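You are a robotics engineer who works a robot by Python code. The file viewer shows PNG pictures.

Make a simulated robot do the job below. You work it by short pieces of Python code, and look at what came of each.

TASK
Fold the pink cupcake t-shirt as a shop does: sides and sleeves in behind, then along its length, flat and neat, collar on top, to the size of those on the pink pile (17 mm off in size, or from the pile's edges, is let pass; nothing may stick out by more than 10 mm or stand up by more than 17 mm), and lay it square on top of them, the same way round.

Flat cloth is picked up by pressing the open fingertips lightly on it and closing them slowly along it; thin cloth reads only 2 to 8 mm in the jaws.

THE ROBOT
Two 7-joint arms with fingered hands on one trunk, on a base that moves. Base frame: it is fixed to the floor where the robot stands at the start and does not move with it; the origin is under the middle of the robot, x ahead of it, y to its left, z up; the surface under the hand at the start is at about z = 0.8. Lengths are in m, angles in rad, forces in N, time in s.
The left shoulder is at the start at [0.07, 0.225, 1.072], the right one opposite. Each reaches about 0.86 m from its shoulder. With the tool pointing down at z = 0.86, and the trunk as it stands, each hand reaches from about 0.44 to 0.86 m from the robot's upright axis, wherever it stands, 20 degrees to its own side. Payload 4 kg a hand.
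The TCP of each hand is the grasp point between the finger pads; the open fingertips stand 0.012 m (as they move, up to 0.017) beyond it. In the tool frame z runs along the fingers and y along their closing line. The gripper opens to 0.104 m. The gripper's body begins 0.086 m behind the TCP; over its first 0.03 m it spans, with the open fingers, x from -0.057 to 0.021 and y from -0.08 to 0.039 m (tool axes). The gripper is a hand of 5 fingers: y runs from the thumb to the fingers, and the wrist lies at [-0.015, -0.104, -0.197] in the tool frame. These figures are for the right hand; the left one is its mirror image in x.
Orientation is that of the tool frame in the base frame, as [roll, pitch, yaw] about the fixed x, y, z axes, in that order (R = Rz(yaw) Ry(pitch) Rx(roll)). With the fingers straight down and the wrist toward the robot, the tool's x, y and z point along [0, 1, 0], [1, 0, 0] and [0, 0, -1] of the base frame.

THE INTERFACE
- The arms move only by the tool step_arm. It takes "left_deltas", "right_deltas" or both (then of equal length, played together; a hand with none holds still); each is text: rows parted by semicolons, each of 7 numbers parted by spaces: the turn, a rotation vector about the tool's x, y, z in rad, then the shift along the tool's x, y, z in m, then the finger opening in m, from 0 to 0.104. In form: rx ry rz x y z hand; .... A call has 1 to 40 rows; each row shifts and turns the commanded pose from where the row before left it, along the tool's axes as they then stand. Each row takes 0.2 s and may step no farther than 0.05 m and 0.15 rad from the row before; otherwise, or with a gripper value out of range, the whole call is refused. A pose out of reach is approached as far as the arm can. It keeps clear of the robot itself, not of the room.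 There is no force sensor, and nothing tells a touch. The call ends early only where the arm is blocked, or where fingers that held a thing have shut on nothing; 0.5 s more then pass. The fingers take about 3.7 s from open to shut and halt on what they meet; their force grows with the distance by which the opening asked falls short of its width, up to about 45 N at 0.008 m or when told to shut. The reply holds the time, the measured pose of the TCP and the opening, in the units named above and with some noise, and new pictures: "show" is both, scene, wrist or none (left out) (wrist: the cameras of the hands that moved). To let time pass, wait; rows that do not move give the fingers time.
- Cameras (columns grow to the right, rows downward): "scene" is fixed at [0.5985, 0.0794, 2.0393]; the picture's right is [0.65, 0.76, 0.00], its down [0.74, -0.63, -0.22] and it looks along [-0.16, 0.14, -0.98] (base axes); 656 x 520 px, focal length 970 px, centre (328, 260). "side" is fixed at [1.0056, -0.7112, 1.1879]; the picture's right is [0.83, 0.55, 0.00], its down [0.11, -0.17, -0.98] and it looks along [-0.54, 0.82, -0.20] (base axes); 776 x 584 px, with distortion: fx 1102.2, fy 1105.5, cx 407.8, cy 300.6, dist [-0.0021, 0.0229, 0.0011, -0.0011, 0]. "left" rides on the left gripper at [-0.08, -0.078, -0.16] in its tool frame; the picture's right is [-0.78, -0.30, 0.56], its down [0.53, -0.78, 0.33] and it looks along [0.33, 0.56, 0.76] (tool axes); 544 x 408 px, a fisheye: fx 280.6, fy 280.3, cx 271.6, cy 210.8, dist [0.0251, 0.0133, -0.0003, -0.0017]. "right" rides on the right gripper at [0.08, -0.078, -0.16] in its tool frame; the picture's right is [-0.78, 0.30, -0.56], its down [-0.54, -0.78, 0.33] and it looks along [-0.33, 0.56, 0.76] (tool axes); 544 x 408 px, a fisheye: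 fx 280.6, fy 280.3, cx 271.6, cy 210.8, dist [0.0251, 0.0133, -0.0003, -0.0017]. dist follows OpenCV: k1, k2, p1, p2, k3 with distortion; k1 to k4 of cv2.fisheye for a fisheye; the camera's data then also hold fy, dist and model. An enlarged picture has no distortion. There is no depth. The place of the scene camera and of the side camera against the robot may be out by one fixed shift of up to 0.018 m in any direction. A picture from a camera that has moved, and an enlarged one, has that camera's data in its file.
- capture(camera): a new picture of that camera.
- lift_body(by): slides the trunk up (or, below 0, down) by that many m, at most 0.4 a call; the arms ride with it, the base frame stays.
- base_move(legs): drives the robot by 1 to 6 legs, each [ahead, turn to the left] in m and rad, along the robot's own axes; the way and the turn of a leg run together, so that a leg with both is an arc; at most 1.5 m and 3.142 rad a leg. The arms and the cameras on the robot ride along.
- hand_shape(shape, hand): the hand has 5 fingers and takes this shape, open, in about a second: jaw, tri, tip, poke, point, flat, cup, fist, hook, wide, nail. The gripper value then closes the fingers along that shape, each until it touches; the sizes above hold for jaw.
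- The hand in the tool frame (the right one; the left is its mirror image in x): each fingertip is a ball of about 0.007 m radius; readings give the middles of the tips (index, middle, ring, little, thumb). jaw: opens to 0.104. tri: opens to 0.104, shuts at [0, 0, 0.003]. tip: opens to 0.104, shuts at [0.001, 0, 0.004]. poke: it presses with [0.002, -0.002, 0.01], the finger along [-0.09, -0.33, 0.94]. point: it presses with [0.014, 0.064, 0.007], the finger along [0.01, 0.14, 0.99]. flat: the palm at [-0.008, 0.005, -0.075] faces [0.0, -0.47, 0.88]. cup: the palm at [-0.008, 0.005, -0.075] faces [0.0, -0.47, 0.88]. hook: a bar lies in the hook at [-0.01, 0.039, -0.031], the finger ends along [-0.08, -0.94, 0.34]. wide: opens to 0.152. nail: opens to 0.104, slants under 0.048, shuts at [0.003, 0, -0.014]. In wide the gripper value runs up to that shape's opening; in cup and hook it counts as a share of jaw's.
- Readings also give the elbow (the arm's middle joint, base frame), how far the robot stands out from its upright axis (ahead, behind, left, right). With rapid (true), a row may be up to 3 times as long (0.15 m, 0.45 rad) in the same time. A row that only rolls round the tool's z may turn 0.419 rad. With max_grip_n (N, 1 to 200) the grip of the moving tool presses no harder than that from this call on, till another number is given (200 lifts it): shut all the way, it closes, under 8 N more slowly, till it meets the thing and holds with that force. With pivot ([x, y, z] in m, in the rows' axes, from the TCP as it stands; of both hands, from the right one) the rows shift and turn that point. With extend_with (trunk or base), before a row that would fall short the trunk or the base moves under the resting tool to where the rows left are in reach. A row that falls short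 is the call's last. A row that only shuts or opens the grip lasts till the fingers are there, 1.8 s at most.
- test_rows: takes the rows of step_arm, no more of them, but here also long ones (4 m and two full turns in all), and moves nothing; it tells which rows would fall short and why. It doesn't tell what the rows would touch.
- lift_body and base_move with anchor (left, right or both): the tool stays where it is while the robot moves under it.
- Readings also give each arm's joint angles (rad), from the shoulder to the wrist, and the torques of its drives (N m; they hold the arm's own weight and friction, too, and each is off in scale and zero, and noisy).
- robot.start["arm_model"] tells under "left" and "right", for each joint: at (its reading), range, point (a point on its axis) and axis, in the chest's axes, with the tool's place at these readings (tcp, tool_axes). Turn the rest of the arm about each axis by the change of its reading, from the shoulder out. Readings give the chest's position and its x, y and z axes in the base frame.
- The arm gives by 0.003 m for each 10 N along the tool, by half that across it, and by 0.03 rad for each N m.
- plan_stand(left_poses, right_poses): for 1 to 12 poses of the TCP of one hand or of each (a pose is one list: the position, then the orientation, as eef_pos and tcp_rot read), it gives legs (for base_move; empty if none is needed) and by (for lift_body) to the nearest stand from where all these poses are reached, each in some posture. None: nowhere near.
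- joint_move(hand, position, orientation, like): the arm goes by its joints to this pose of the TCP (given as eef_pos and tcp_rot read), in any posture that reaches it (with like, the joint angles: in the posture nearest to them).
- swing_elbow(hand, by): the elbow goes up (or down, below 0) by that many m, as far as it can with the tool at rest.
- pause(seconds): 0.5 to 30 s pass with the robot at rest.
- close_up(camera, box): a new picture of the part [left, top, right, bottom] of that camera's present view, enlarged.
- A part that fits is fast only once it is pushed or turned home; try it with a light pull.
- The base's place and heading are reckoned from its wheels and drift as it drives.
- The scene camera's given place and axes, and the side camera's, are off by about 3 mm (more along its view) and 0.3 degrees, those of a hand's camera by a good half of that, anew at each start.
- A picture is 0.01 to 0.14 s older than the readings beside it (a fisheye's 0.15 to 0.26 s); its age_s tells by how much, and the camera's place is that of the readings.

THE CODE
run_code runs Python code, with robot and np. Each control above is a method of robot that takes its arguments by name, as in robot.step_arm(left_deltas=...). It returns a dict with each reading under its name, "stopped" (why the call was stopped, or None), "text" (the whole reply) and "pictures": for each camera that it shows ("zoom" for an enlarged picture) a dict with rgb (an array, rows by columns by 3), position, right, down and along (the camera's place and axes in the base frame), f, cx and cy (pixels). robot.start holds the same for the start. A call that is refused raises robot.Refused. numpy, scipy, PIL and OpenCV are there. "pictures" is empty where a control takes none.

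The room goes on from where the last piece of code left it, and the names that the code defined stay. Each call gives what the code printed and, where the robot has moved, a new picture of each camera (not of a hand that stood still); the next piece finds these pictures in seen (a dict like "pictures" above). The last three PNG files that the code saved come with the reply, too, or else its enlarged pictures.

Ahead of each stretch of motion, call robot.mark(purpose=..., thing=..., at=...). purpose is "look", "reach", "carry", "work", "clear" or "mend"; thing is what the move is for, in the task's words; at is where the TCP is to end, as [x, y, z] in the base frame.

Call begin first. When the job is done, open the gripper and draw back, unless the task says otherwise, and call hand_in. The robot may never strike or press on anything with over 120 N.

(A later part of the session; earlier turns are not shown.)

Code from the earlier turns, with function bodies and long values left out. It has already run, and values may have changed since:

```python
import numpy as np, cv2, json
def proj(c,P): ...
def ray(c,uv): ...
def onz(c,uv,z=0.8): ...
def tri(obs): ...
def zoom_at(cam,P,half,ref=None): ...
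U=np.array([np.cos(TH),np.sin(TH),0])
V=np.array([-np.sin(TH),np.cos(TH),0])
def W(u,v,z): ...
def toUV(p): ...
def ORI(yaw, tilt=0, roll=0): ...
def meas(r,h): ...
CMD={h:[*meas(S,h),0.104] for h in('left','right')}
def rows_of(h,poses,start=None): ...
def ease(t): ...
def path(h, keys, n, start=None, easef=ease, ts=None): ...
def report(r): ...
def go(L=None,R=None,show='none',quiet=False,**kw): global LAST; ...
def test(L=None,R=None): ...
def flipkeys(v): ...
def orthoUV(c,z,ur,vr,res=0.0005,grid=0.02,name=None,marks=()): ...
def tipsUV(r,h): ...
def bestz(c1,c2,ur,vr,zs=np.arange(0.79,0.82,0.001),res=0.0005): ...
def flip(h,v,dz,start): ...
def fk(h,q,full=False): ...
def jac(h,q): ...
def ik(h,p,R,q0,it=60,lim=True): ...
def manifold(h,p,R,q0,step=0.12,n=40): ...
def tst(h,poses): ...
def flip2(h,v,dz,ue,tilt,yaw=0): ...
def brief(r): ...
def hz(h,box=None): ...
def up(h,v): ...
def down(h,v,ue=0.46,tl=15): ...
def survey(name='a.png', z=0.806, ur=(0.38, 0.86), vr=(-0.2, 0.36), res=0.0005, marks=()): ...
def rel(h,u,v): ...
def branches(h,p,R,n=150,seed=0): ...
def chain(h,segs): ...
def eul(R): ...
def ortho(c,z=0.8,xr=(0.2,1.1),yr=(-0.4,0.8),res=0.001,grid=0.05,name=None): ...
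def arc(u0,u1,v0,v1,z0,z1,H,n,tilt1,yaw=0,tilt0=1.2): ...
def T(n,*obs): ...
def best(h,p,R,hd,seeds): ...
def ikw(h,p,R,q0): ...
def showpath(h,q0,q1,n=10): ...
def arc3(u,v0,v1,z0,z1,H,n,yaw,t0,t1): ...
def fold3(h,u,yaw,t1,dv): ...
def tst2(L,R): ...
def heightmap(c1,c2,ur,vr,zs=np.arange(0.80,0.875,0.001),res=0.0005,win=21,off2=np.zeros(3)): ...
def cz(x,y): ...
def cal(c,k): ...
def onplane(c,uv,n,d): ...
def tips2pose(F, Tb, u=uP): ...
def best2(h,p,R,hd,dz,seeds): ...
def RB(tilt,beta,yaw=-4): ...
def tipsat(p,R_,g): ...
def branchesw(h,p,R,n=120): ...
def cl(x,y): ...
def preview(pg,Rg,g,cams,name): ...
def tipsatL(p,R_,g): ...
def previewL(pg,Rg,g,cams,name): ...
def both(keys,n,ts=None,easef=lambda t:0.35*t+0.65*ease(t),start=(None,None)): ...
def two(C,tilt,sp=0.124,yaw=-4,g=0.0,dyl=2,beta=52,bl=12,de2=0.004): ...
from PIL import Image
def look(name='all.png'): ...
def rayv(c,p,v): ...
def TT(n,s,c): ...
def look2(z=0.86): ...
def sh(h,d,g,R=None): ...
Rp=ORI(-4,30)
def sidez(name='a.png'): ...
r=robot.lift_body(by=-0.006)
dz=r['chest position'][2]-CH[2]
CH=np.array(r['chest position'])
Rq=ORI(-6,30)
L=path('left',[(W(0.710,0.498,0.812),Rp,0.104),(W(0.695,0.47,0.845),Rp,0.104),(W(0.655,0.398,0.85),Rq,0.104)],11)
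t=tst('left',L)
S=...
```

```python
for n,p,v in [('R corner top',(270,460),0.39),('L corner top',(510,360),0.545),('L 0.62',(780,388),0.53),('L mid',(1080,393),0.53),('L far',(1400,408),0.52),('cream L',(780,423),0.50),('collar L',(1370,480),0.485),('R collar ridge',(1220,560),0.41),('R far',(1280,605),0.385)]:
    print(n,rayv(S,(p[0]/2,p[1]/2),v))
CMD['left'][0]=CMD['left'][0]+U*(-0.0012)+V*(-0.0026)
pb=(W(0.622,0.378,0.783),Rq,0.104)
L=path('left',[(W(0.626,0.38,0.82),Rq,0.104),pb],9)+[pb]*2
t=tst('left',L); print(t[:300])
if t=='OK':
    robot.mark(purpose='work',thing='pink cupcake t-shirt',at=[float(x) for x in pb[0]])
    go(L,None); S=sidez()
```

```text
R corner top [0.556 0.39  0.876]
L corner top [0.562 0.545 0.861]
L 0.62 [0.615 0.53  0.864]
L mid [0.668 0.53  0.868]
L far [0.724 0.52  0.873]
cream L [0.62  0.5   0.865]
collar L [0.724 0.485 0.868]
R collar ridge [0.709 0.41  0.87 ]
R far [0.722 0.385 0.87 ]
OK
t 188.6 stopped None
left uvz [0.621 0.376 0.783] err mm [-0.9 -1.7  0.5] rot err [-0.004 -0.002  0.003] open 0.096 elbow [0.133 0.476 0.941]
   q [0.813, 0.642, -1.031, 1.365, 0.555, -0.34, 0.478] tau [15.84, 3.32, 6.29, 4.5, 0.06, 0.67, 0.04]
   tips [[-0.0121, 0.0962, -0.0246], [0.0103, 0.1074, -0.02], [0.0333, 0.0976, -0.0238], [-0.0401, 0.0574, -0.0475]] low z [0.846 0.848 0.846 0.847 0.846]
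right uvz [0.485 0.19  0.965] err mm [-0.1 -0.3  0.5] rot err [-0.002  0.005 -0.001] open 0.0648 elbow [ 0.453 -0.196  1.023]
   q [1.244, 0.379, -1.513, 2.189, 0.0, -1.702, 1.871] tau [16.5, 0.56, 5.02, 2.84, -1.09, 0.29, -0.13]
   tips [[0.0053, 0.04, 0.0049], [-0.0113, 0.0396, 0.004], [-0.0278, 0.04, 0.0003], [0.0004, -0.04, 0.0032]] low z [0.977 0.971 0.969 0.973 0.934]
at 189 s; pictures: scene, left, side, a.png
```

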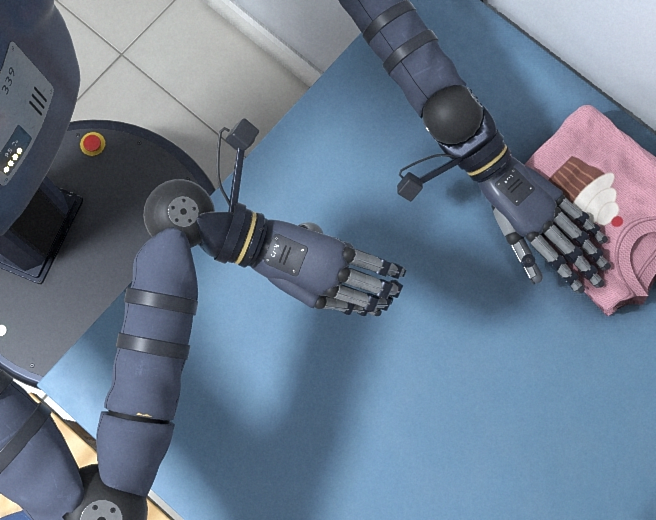

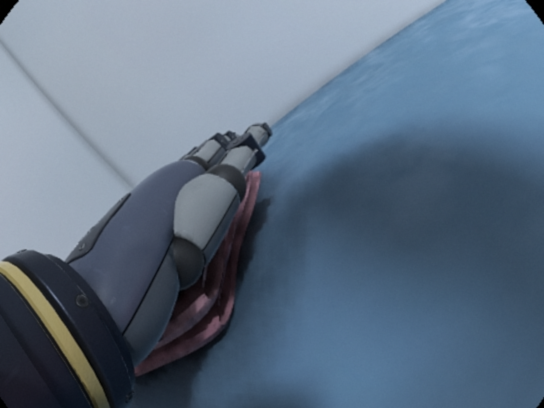

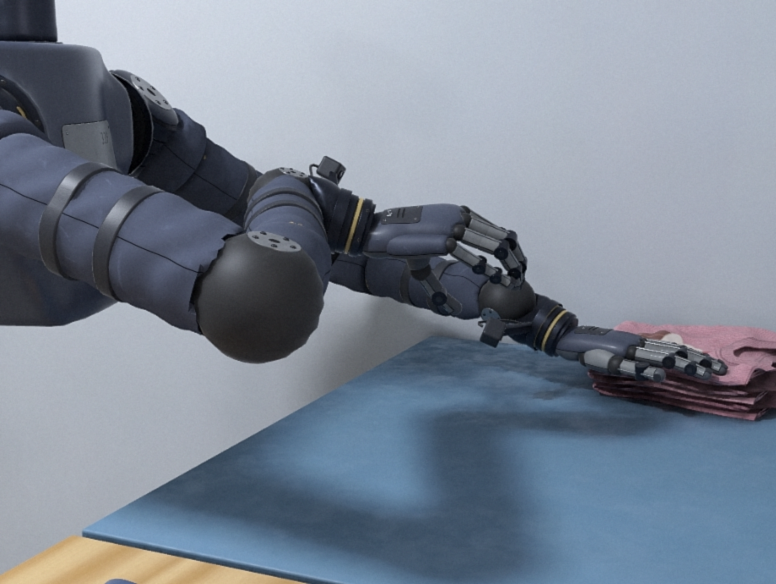

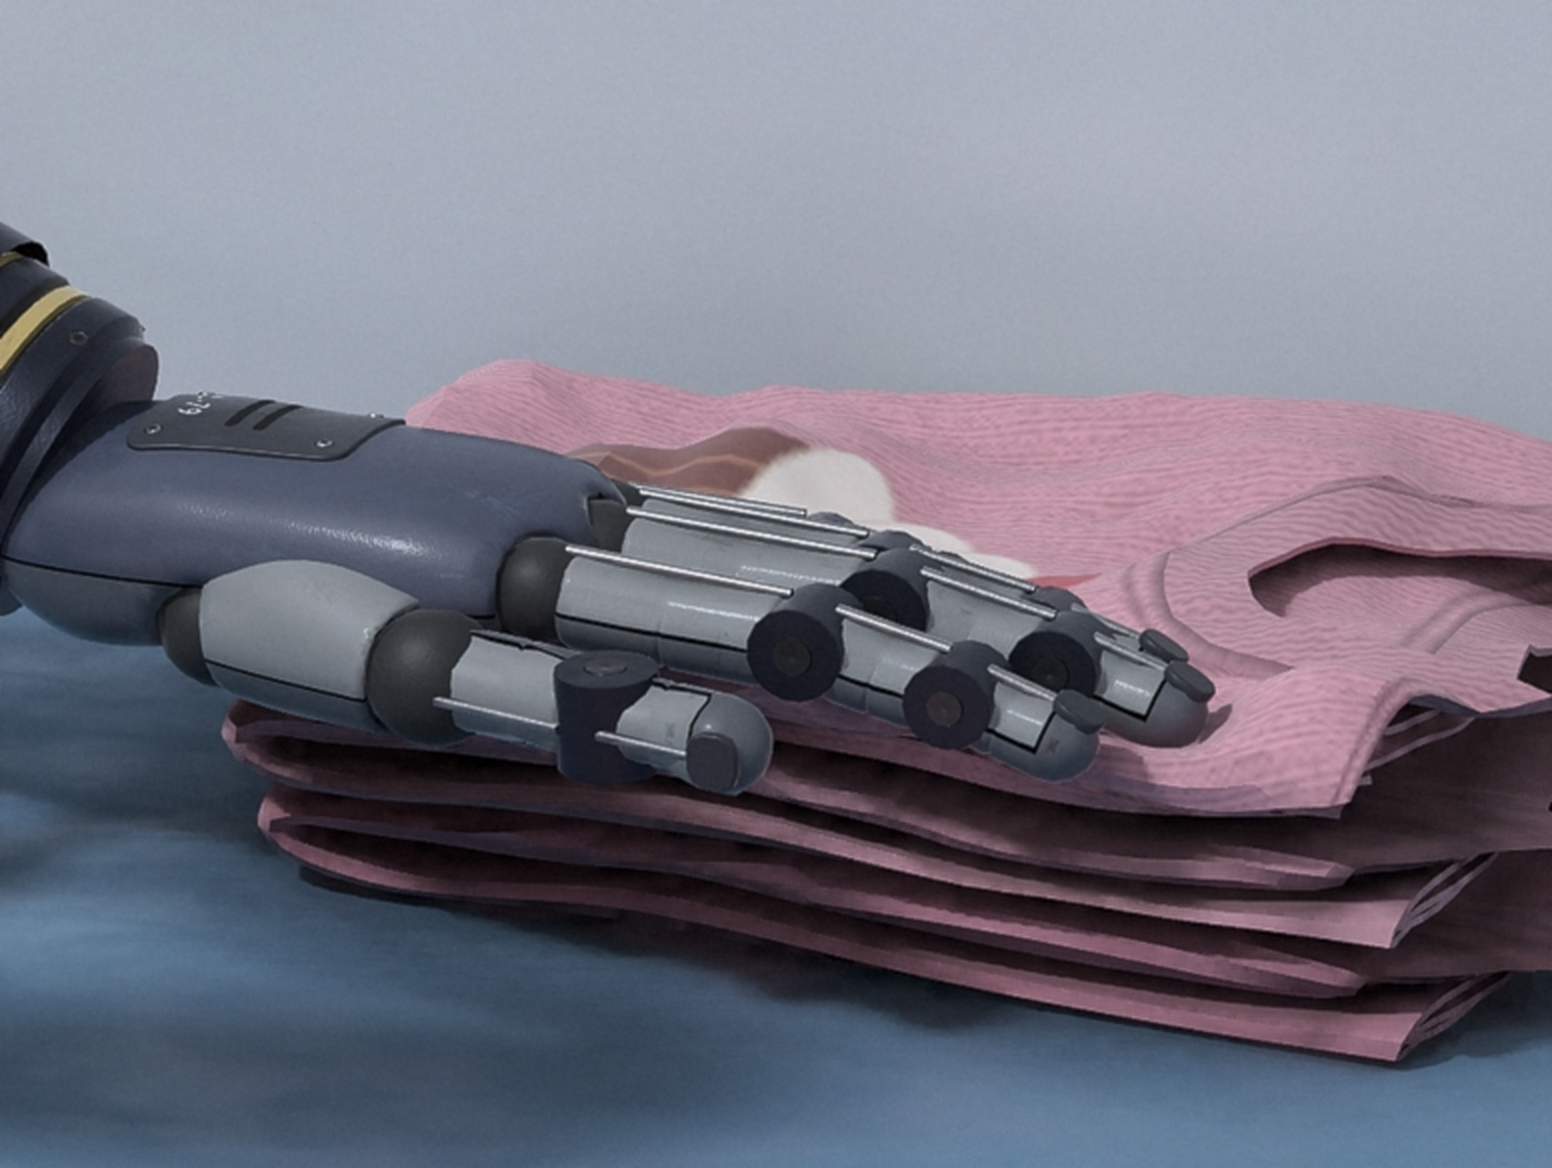

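```python
pb2=(W(0.622,0.378,0.779),Rq,0.104)
L=[(W(0.622,0.378,0.7805),Rq,0.104),pb2,pb2,pb2]
L+=path('left',[(W(0.626,0.379,0.815),Rq,0.104),(W(0.66,0.385,0.865),Rq,0.104)],8,start=pb2)
t=tst('left',L); print(t[:300])
if t=='OK':
    go(L,None); S=sidez()
    zr=robot.close_up(camera='right',box=[10,130,210,280])['pictures']['zoom']; Image.fromarray(zr['rgb']).resize((1088,1088),Image.LANCZOS).save('b.png')
```

```text
OK
t 191.5 stopped None
left uvz [0.659 0.384 0.865] err mm [-0.7 -0.7 -0.3] rot err [ 0.    -0.003  0.001] open 0.096 elbow [0.17  0.485 0.992]
   q [1.049, 0.635, -1.131, 1.319, 0.782, -0.429, 0.398] tau [18.99, 1.53, 7.64, 3.72, -0.02, 1.26, 0.01]
   tips [[-0.0121, 0.0962, -0.0246], [0.0109, 0.1034, -0.0163], [0.0321, 0.0979, -0.0245], [-0.0401, 0.0574, -0.0475]] low z [0.927 0.923 0.928 0.926 0.928]
right uvz [0.485 0.19  0.964] err mm [ 0.1 -0.2  0.4] rot err [-0.002  0.005 -0.001] open 0.0648 elbow [ 0.452 -0.196  1.023]
   q [1.244, 0.379, -1.513, 2.189, -0.002, -1.702, 1.873] tau [16.3, 0.99, 5.43, 2.4, -1.05, 0.24, -0.1]
   tips [[0.0053, 0.04, 0.0049], [-0.0113, 0.0396, 0.004], [-0.0278, 0.04, 0.0003], [0.0004, -0.04, 0.0032]] low z [0.977 0.971 0.968 0.973 0.934]
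at 191 s; pictures: scene, left, side, a.png, b.png
```

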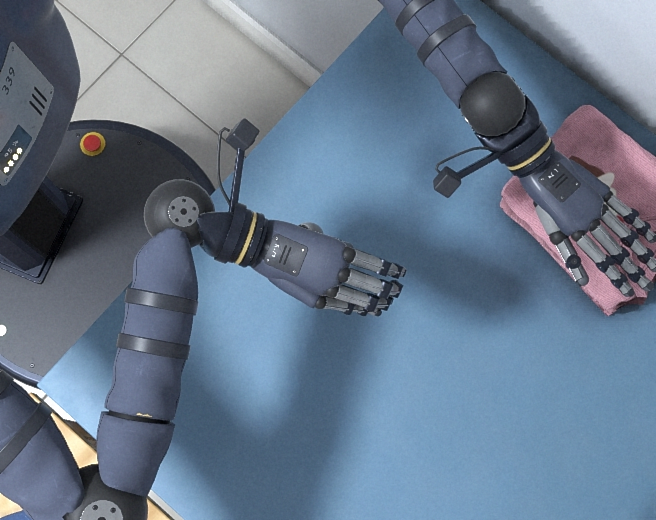

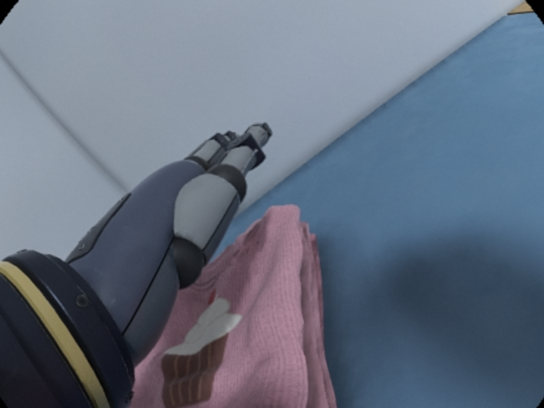

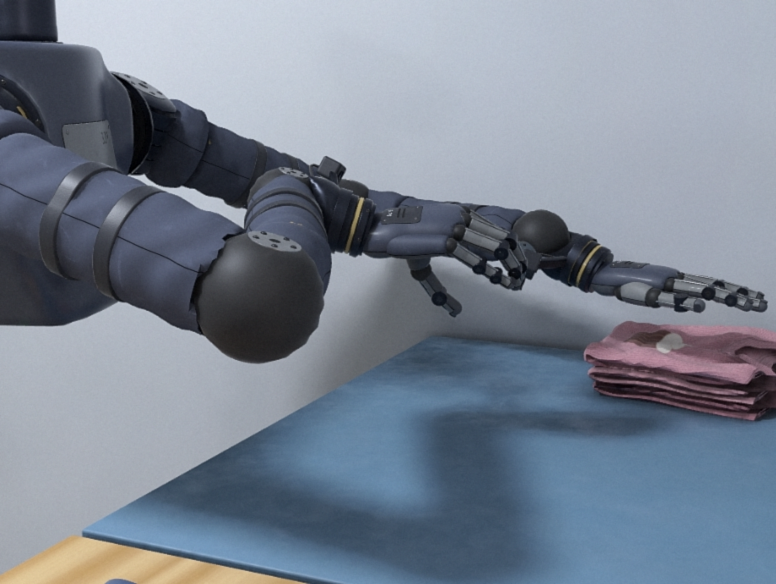

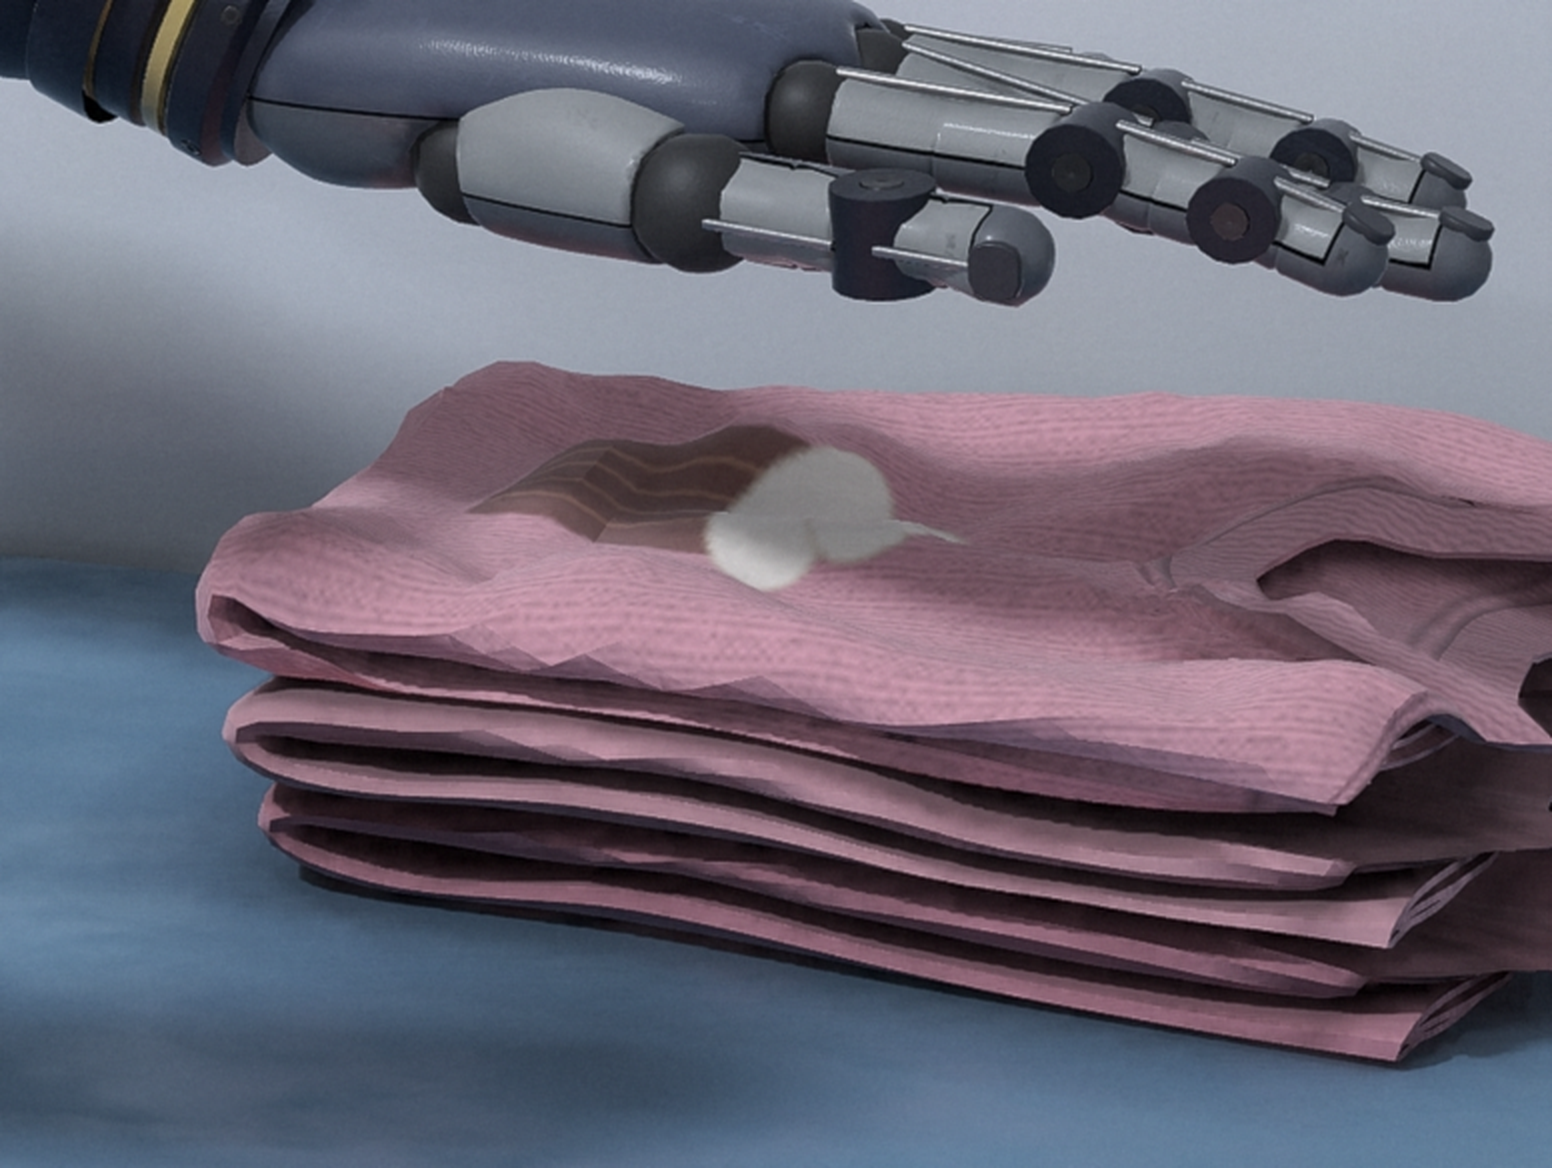

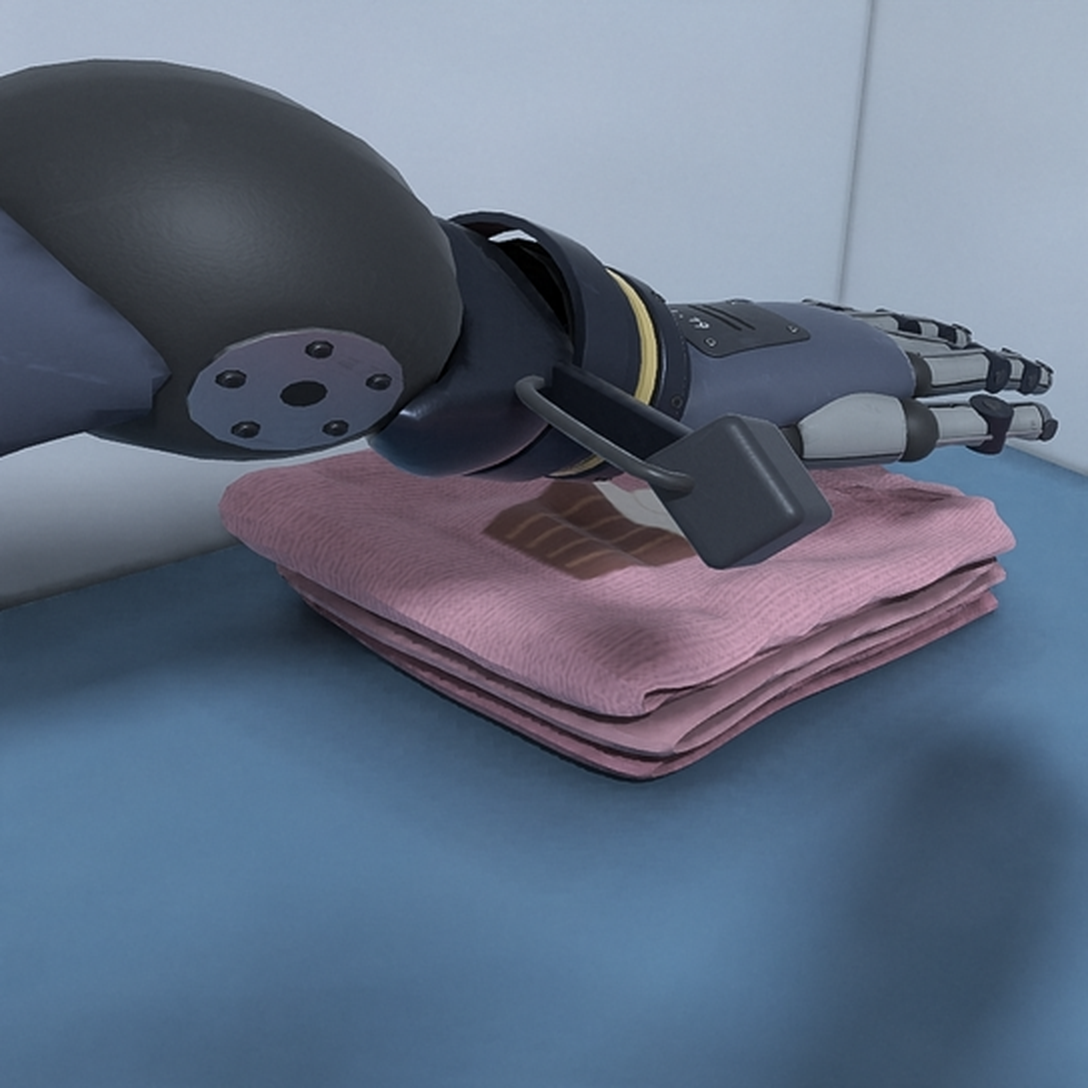

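```python
for n,p,v in [('R corner top',(260,515),0.395),('L corner top',(510,362),0.545),('L 0.62',(780,388),0.535),('L mid',(1140,393),0.535),('L far',(1400,408),0.53),('cream L',(780,423),0.50),('collar L',(1370,480),0.485),('R collar ridge',(1330,598),0.42),('R far',(1350,662),0.385),('R fold edge',(197,600),0.387),('pile fold edge',(223,735),0.379)]:
    print(n,rayv(S,(p[0]/2,p[1]/2),v))
zc=robot.close_up(camera='scene',box=[486,90,656,330])['pictures']['zoom']; C=cal(zc,'scene')
orthoUV(C,0.853,(0.52,0.82),(0.30,0.60),0.0004,name='a.png')
```

```text
R corner top [0.553 0.395 0.865]
L corner top [0.562 0.545 0.861]
L 0.62 [0.614 0.535 0.863]
L mid [0.678 0.535 0.868]
L far [0.723 0.53  0.871]
cream L [0.62  0.5   0.865]
collar L [0.724 0.485 0.868]
R collar ridge [0.726 0.42  0.863]
R far [0.734 0.385 0.861]
R fold edge [0.545 0.387 0.851]
pile fold edge [0.552 0.379 0.83 ]
at 191 s; pictures: a.png
```

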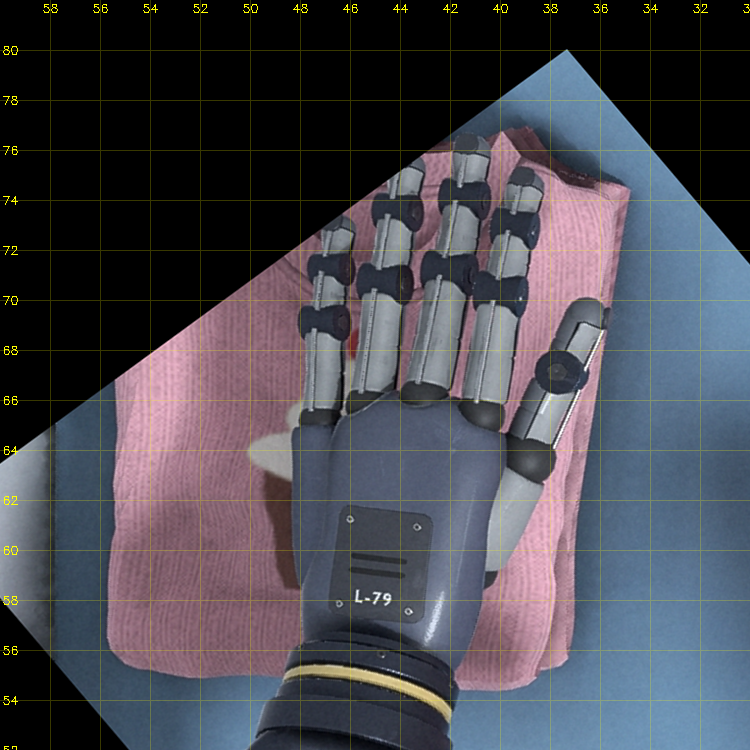

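```python
pc=(W(0.658,0.509,0.780),Rp,0.104)
L=path('left',[(W(0.652,0.49,0.85),Rp,0.104),(W(0.652,0.512,0.812),Rp,0.104),(W(0.657,0.5095,0.792),Rp,0.104),pc],14,ts=[0.40,0.66,0.86,1.0],easef=lambda t:0.3*t+0.7*ease(t))+[pc]*3
L2=path('left',[(W(0.657,0.509,0.815),Rp,0.104),(W(0.62,0.49,0.93),ORI(-2,28),0.104),(W(0.55,0.46,1.03),ORI(2,24),0.104)],14,start=pc)
t=tst('left',L+L2); print(t[:300])
for p in L: print(np.round(toUV(p[0]),4),end=' ')
if t=='OK':
    robot.mark(purpose='work',thing='pink cupcake t-shirt',at=[float(x) for x in pc[0]])
    go(L,None); S=sidez()
```

```text
OK
[0.659 0.397 0.865] [0.657 0.414 0.864] [0.656 0.435 0.863] [0.654 0.456 0.86 ] [0.653 0.476 0.855] [0.652 0.49  0.85 ] [0.652 0.502 0.838] [0.652 0.51  0.821] [0.652 0.512 0.809] [0.655 0.511 0.8  ] [0.657 0.509 0.793] [0.658 0.509 0.787] [0.658 0.509 0.783] [0.658 0.509 0.78 ] [0.658 0.509 0.78 ] [0.658 0.509 0.78 ] [0.658 0.509 0.78 ] t 195.3 stopped None
left uvz [0.657 0.508 0.781] err mm [-1.3 -1.1  1.1] rot err [-0.002 -0.004  0.001] open 0.096 elbow [0.174 0.465 0.966]
   q [0.958, 0.559, -0.969, 0.805, 1.861, -0.326, -0.894] tau [17.21, 2.99, 4.84, 3.79, 0.21, 0.48, -0.06]
   tips [[-0.0121, 0.0962, -0.0246], [0.01, 0.1084, -0.0223], [0.0338, 0.0992, -0.0242], [-0.0401, 0.0574, -0.0475]] low z [0.844 0.848 0.845 0.842 0.844]
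right uvz [0.485 0.19  0.965] err mm [-0.2 -0.4  0.6] rot err [-0.002  0.005 -0.001] open 0.0648 elbow [ 0.452 -0.196  1.023]
   q [1.244, 0.38, -1.513, 2.189, -0.002, -1.702, 1.873] tau [16.79, 0.94, 5.11, 2.78, -1.1, 0.29, -0.14]
   tips [[0.0053, 0.04, 0.0049], [-0.0113, 0.0396, 0.004], [-0.0278, 0.04, 0.0003], [0.0004, -0.04, 0.0032]] low z [0.977 0.972 0.969 0.973 0.934]
at 196 s; pictures: scene, left, side, a.png
```

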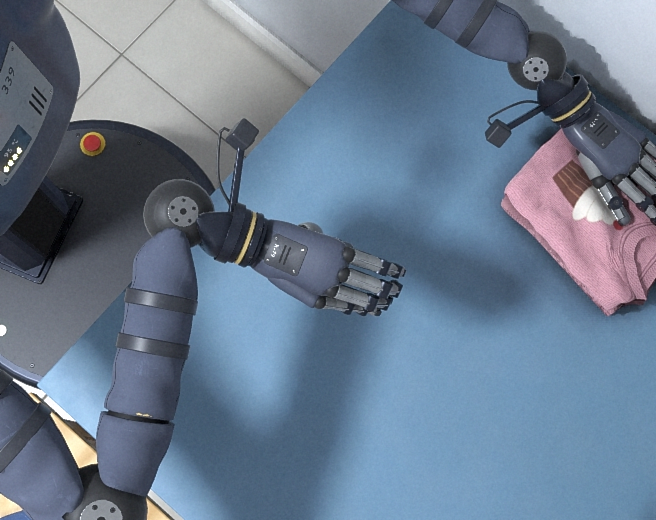

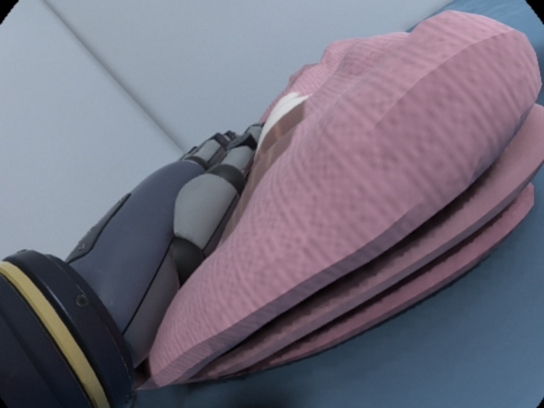

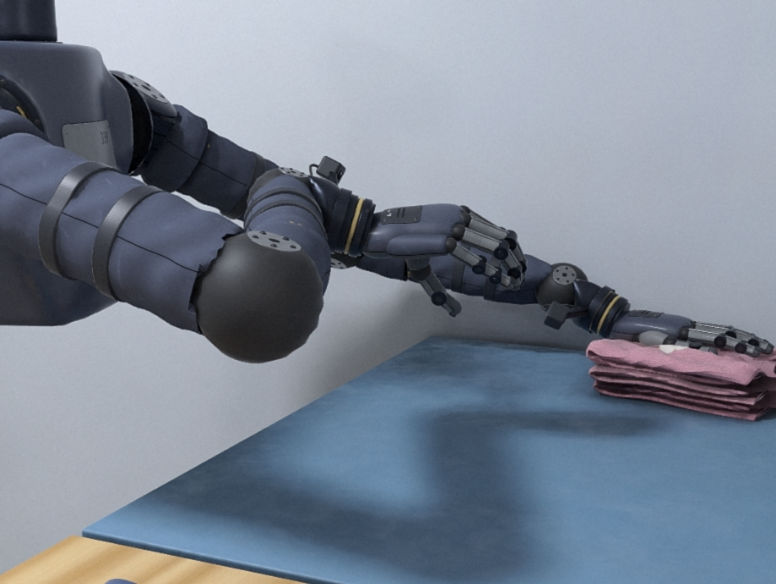

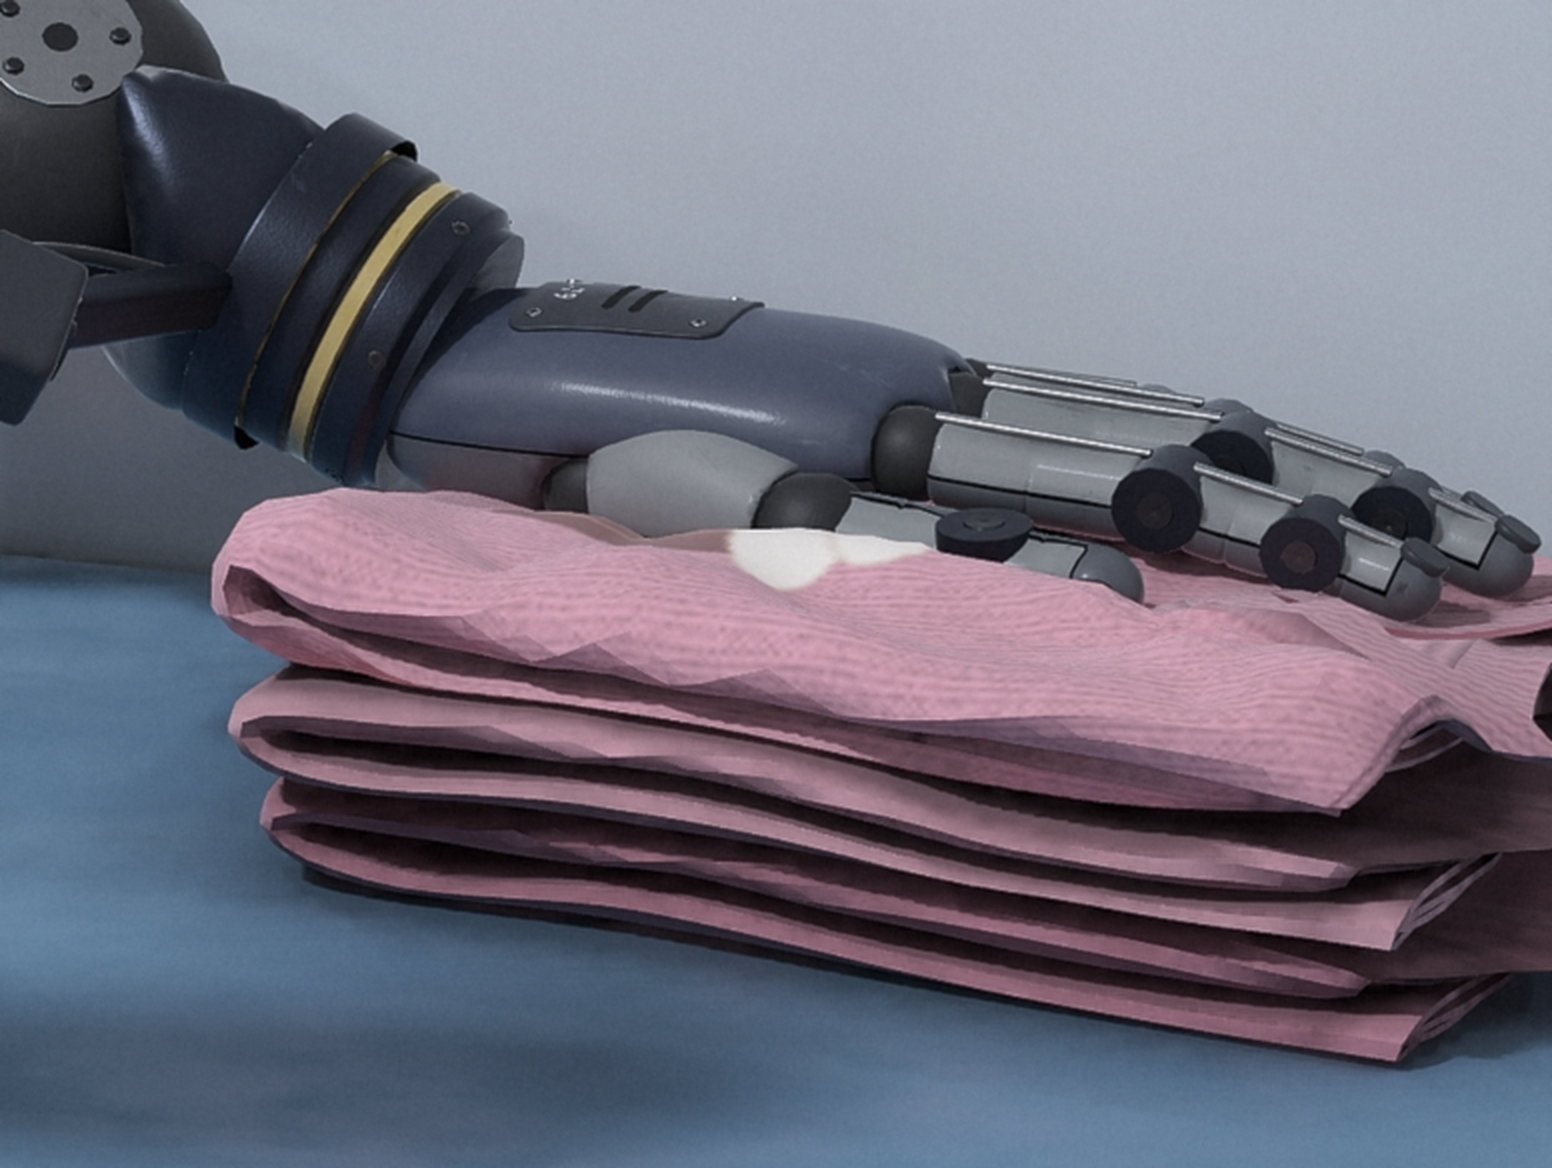

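```python
robot.mark(purpose='clear',thing='pink cupcake t-shirt',at=[float(x) for x in L2[-1][0]])
go(L2,None); S=sidez()
zc=robot.close_up(camera='scene',box=[486,90,656,330])['pictures']['zoom']; C=cal(zc,'scene')
orthoUV(C,0.853,(0.52,0.82),(0.30,0.60),0.0004,name='b.png')
zr=robot.close_up(camera='right',box=[20,140,200,280])['pictures']['zoom']; Image.fromarray(zr['rgb']).resize((1088,1088),Image.LANCZOS).save('c.png')
```

```text
t 199.7 stopped None
left uvz [0.549 0.46  1.03 ] err mm [-0.5  0.1 -0.2] rot err [ 0.002 -0.001 -0.002] open 0.096 elbow [0.081 0.555 1.11 ]
   q [1.478, 1.045, -1.307, 1.726, 1.072, -0.789, 0.548] tau [15.86, -0.08, 9.02, 0.86, -0.28, 0.98, -0.03]
   tips [[-0.0121, 0.0962, -0.0246], [0.0101, 0.1059, -0.0197], [0.0338, 0.0992, -0.0242], [-0.0401, 0.0574, -0.0475]] low z [1.084 1.084 1.085 1.085 1.089]
right uvz [0.485 0.19  0.965] err mm [ 0.1 -0.1  0.5] rot err [-0.002  0.005 -0.001] open 0.0648 elbow [ 0.453 -0.196  1.023]
   q [1.246, 0.379, -1.511, 2.19, 0.002, -1.702, 1.871] tau [16.71, 0.27, 5.44, 2.69, -1.11, 0.35, -0.12]
   tips [[0.0053, 0.04, 0.0049], [-0.0113, 0.0396, 0.004], [-0.0278, 0.04, 0.0003], [0.0004, -0.04, 0.0032]] low z [0.977 0.971 0.969 0.973 0.934]
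at 200 s; pictures: scene, left, side, a.png, b.png, c.png
```

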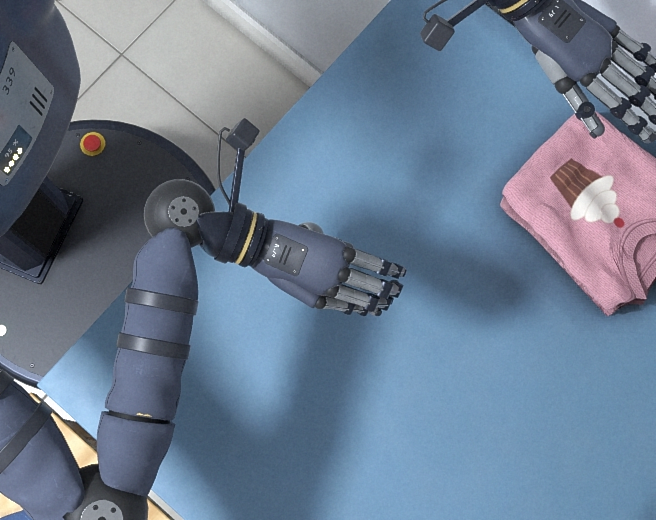

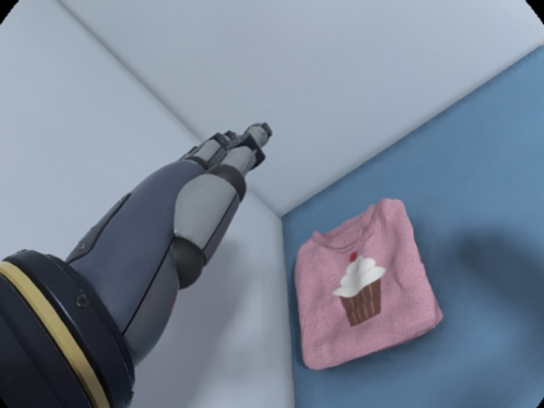

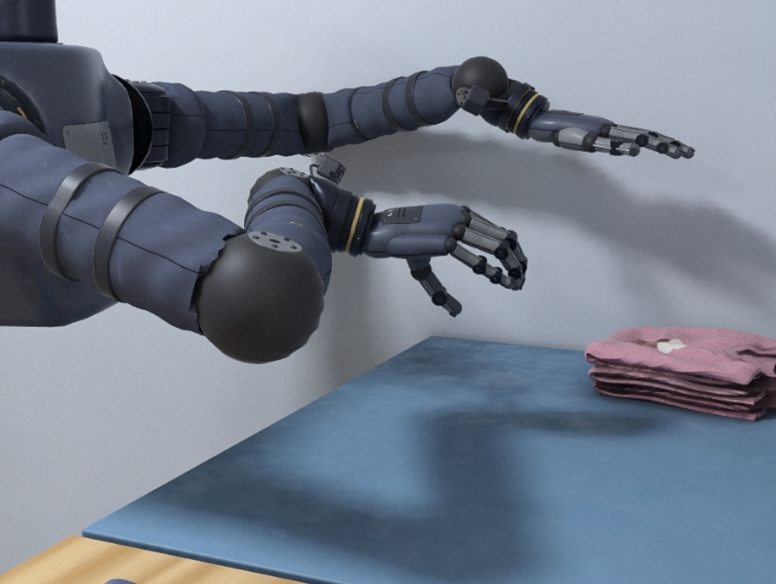

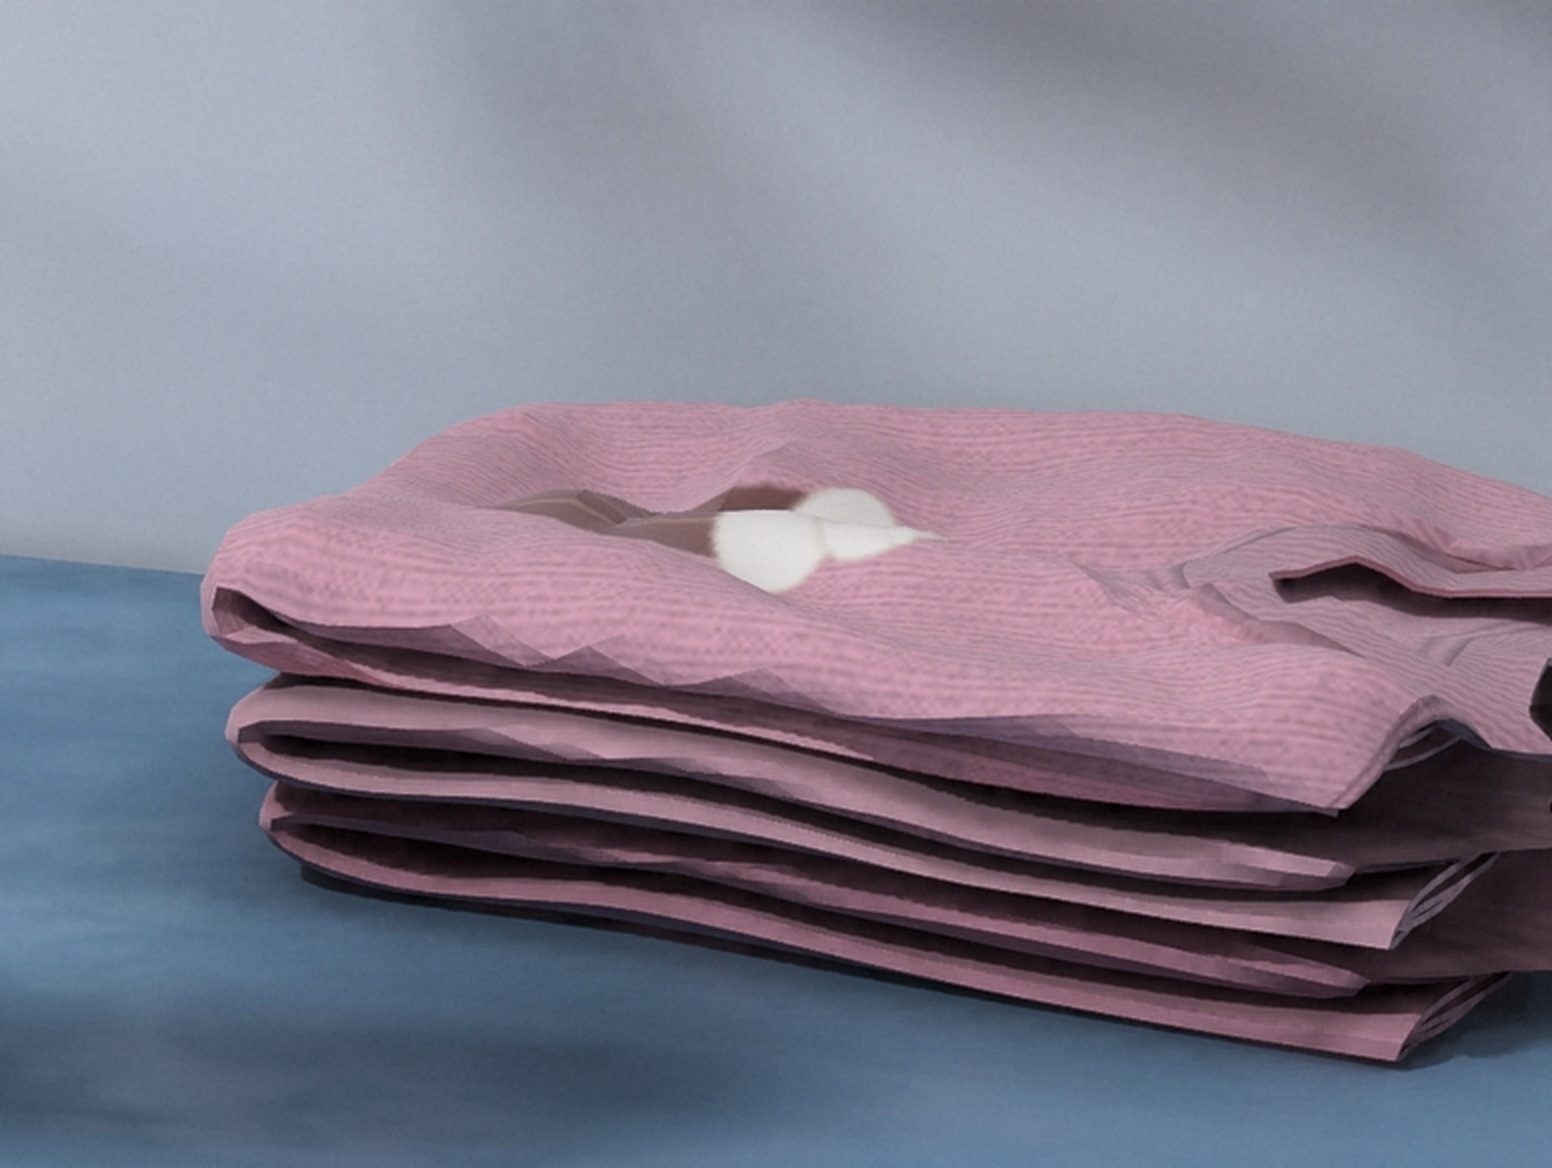

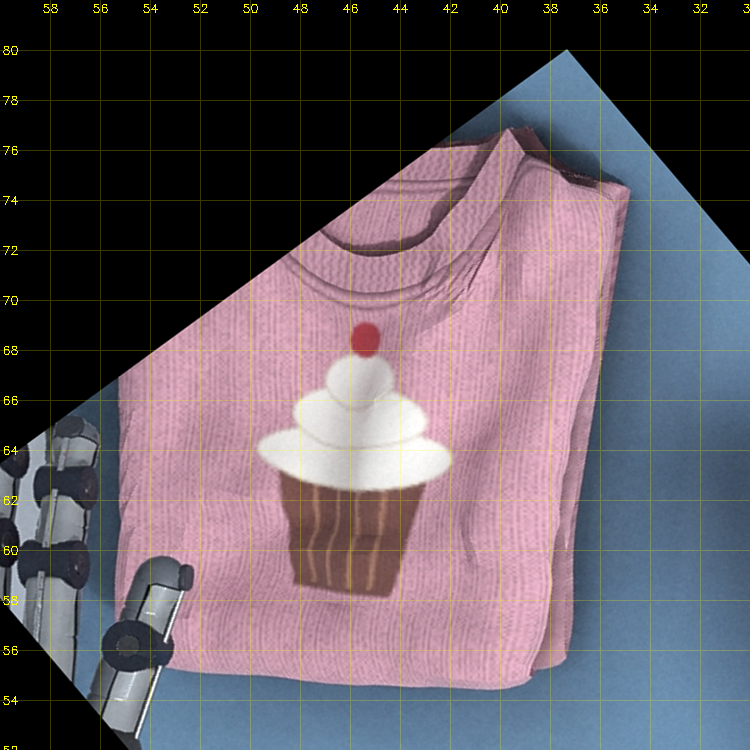

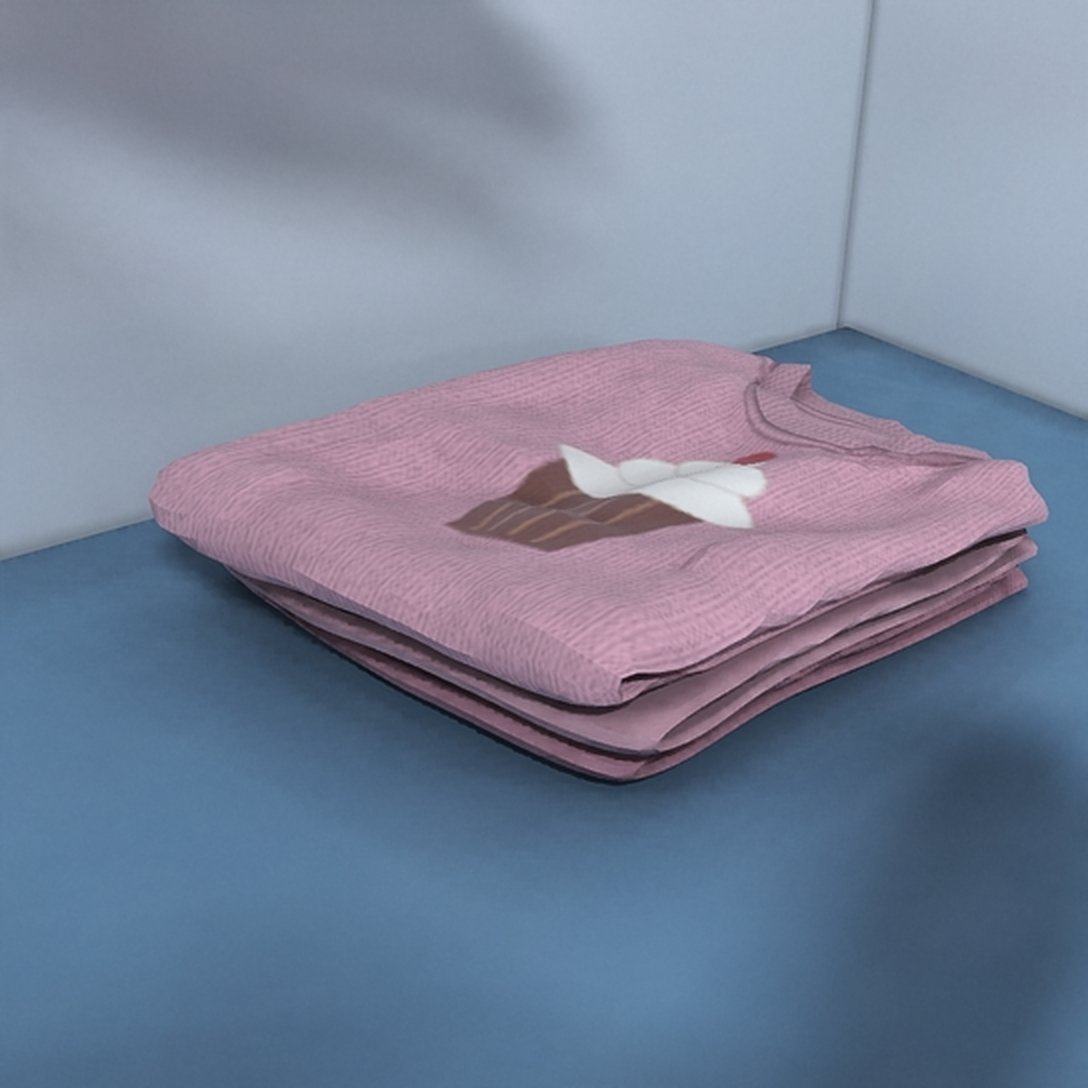

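```python
zl=robot.close_up(camera='left',box=[275,185,465,380])['pictures']['zoom']
pile=[(0.556,0.379),(0.553,0.465),(0.569,0.551),(0.742,0.362),(0.756,0.543),(0.769,0.401),(0.774,0.499)]
orthoUV(zl,0.851,(0.52,0.82),(0.30,0.60),0.0003,name='a.png',marks=pile)
zs3=robot.close_up(camera='side',box=[690,320,776,425])['pictures']['zoom']; Image.fromarray(zs3['rgb']).resize((1552,1168),Image.LANCZOS).save('b.png')
Image.fromarray(zl['rgb']).resize((1088,1088),Image.LANCZOS).save('c.png')
for n,p,v in [('R corner top',(270,512),0.395),('fold crest',(340,497),0.42),('L corner top',(540,405),0.54),('L 0.62',(810,400),0.535),('L mid',(1180,415),0.535),('L far',(1400,450),0.53),('cream R',(760,511),0.445),('collar L',(1370,528),0.485),('R far',(1340,655),0.385)]:
    print(n,rayv(S,(p[0]/2,p[1]/2),v))
```

```text
R corner top [0.555 0.395 0.866]
fold crest [0.561 0.42  0.863]
L corner top [0.569 0.54  0.855]
L 0.62 [0.619 0.535 0.861]
L mid [0.685 0.535 0.865]
L far [0.724 0.53  0.863]
cream R [0.628 0.445 0.862]
collar L [0.724 0.485 0.86 ]
R far [0.732 0.385 0.862]
at 200 s; pictures: a.png, b.png, c.png
```

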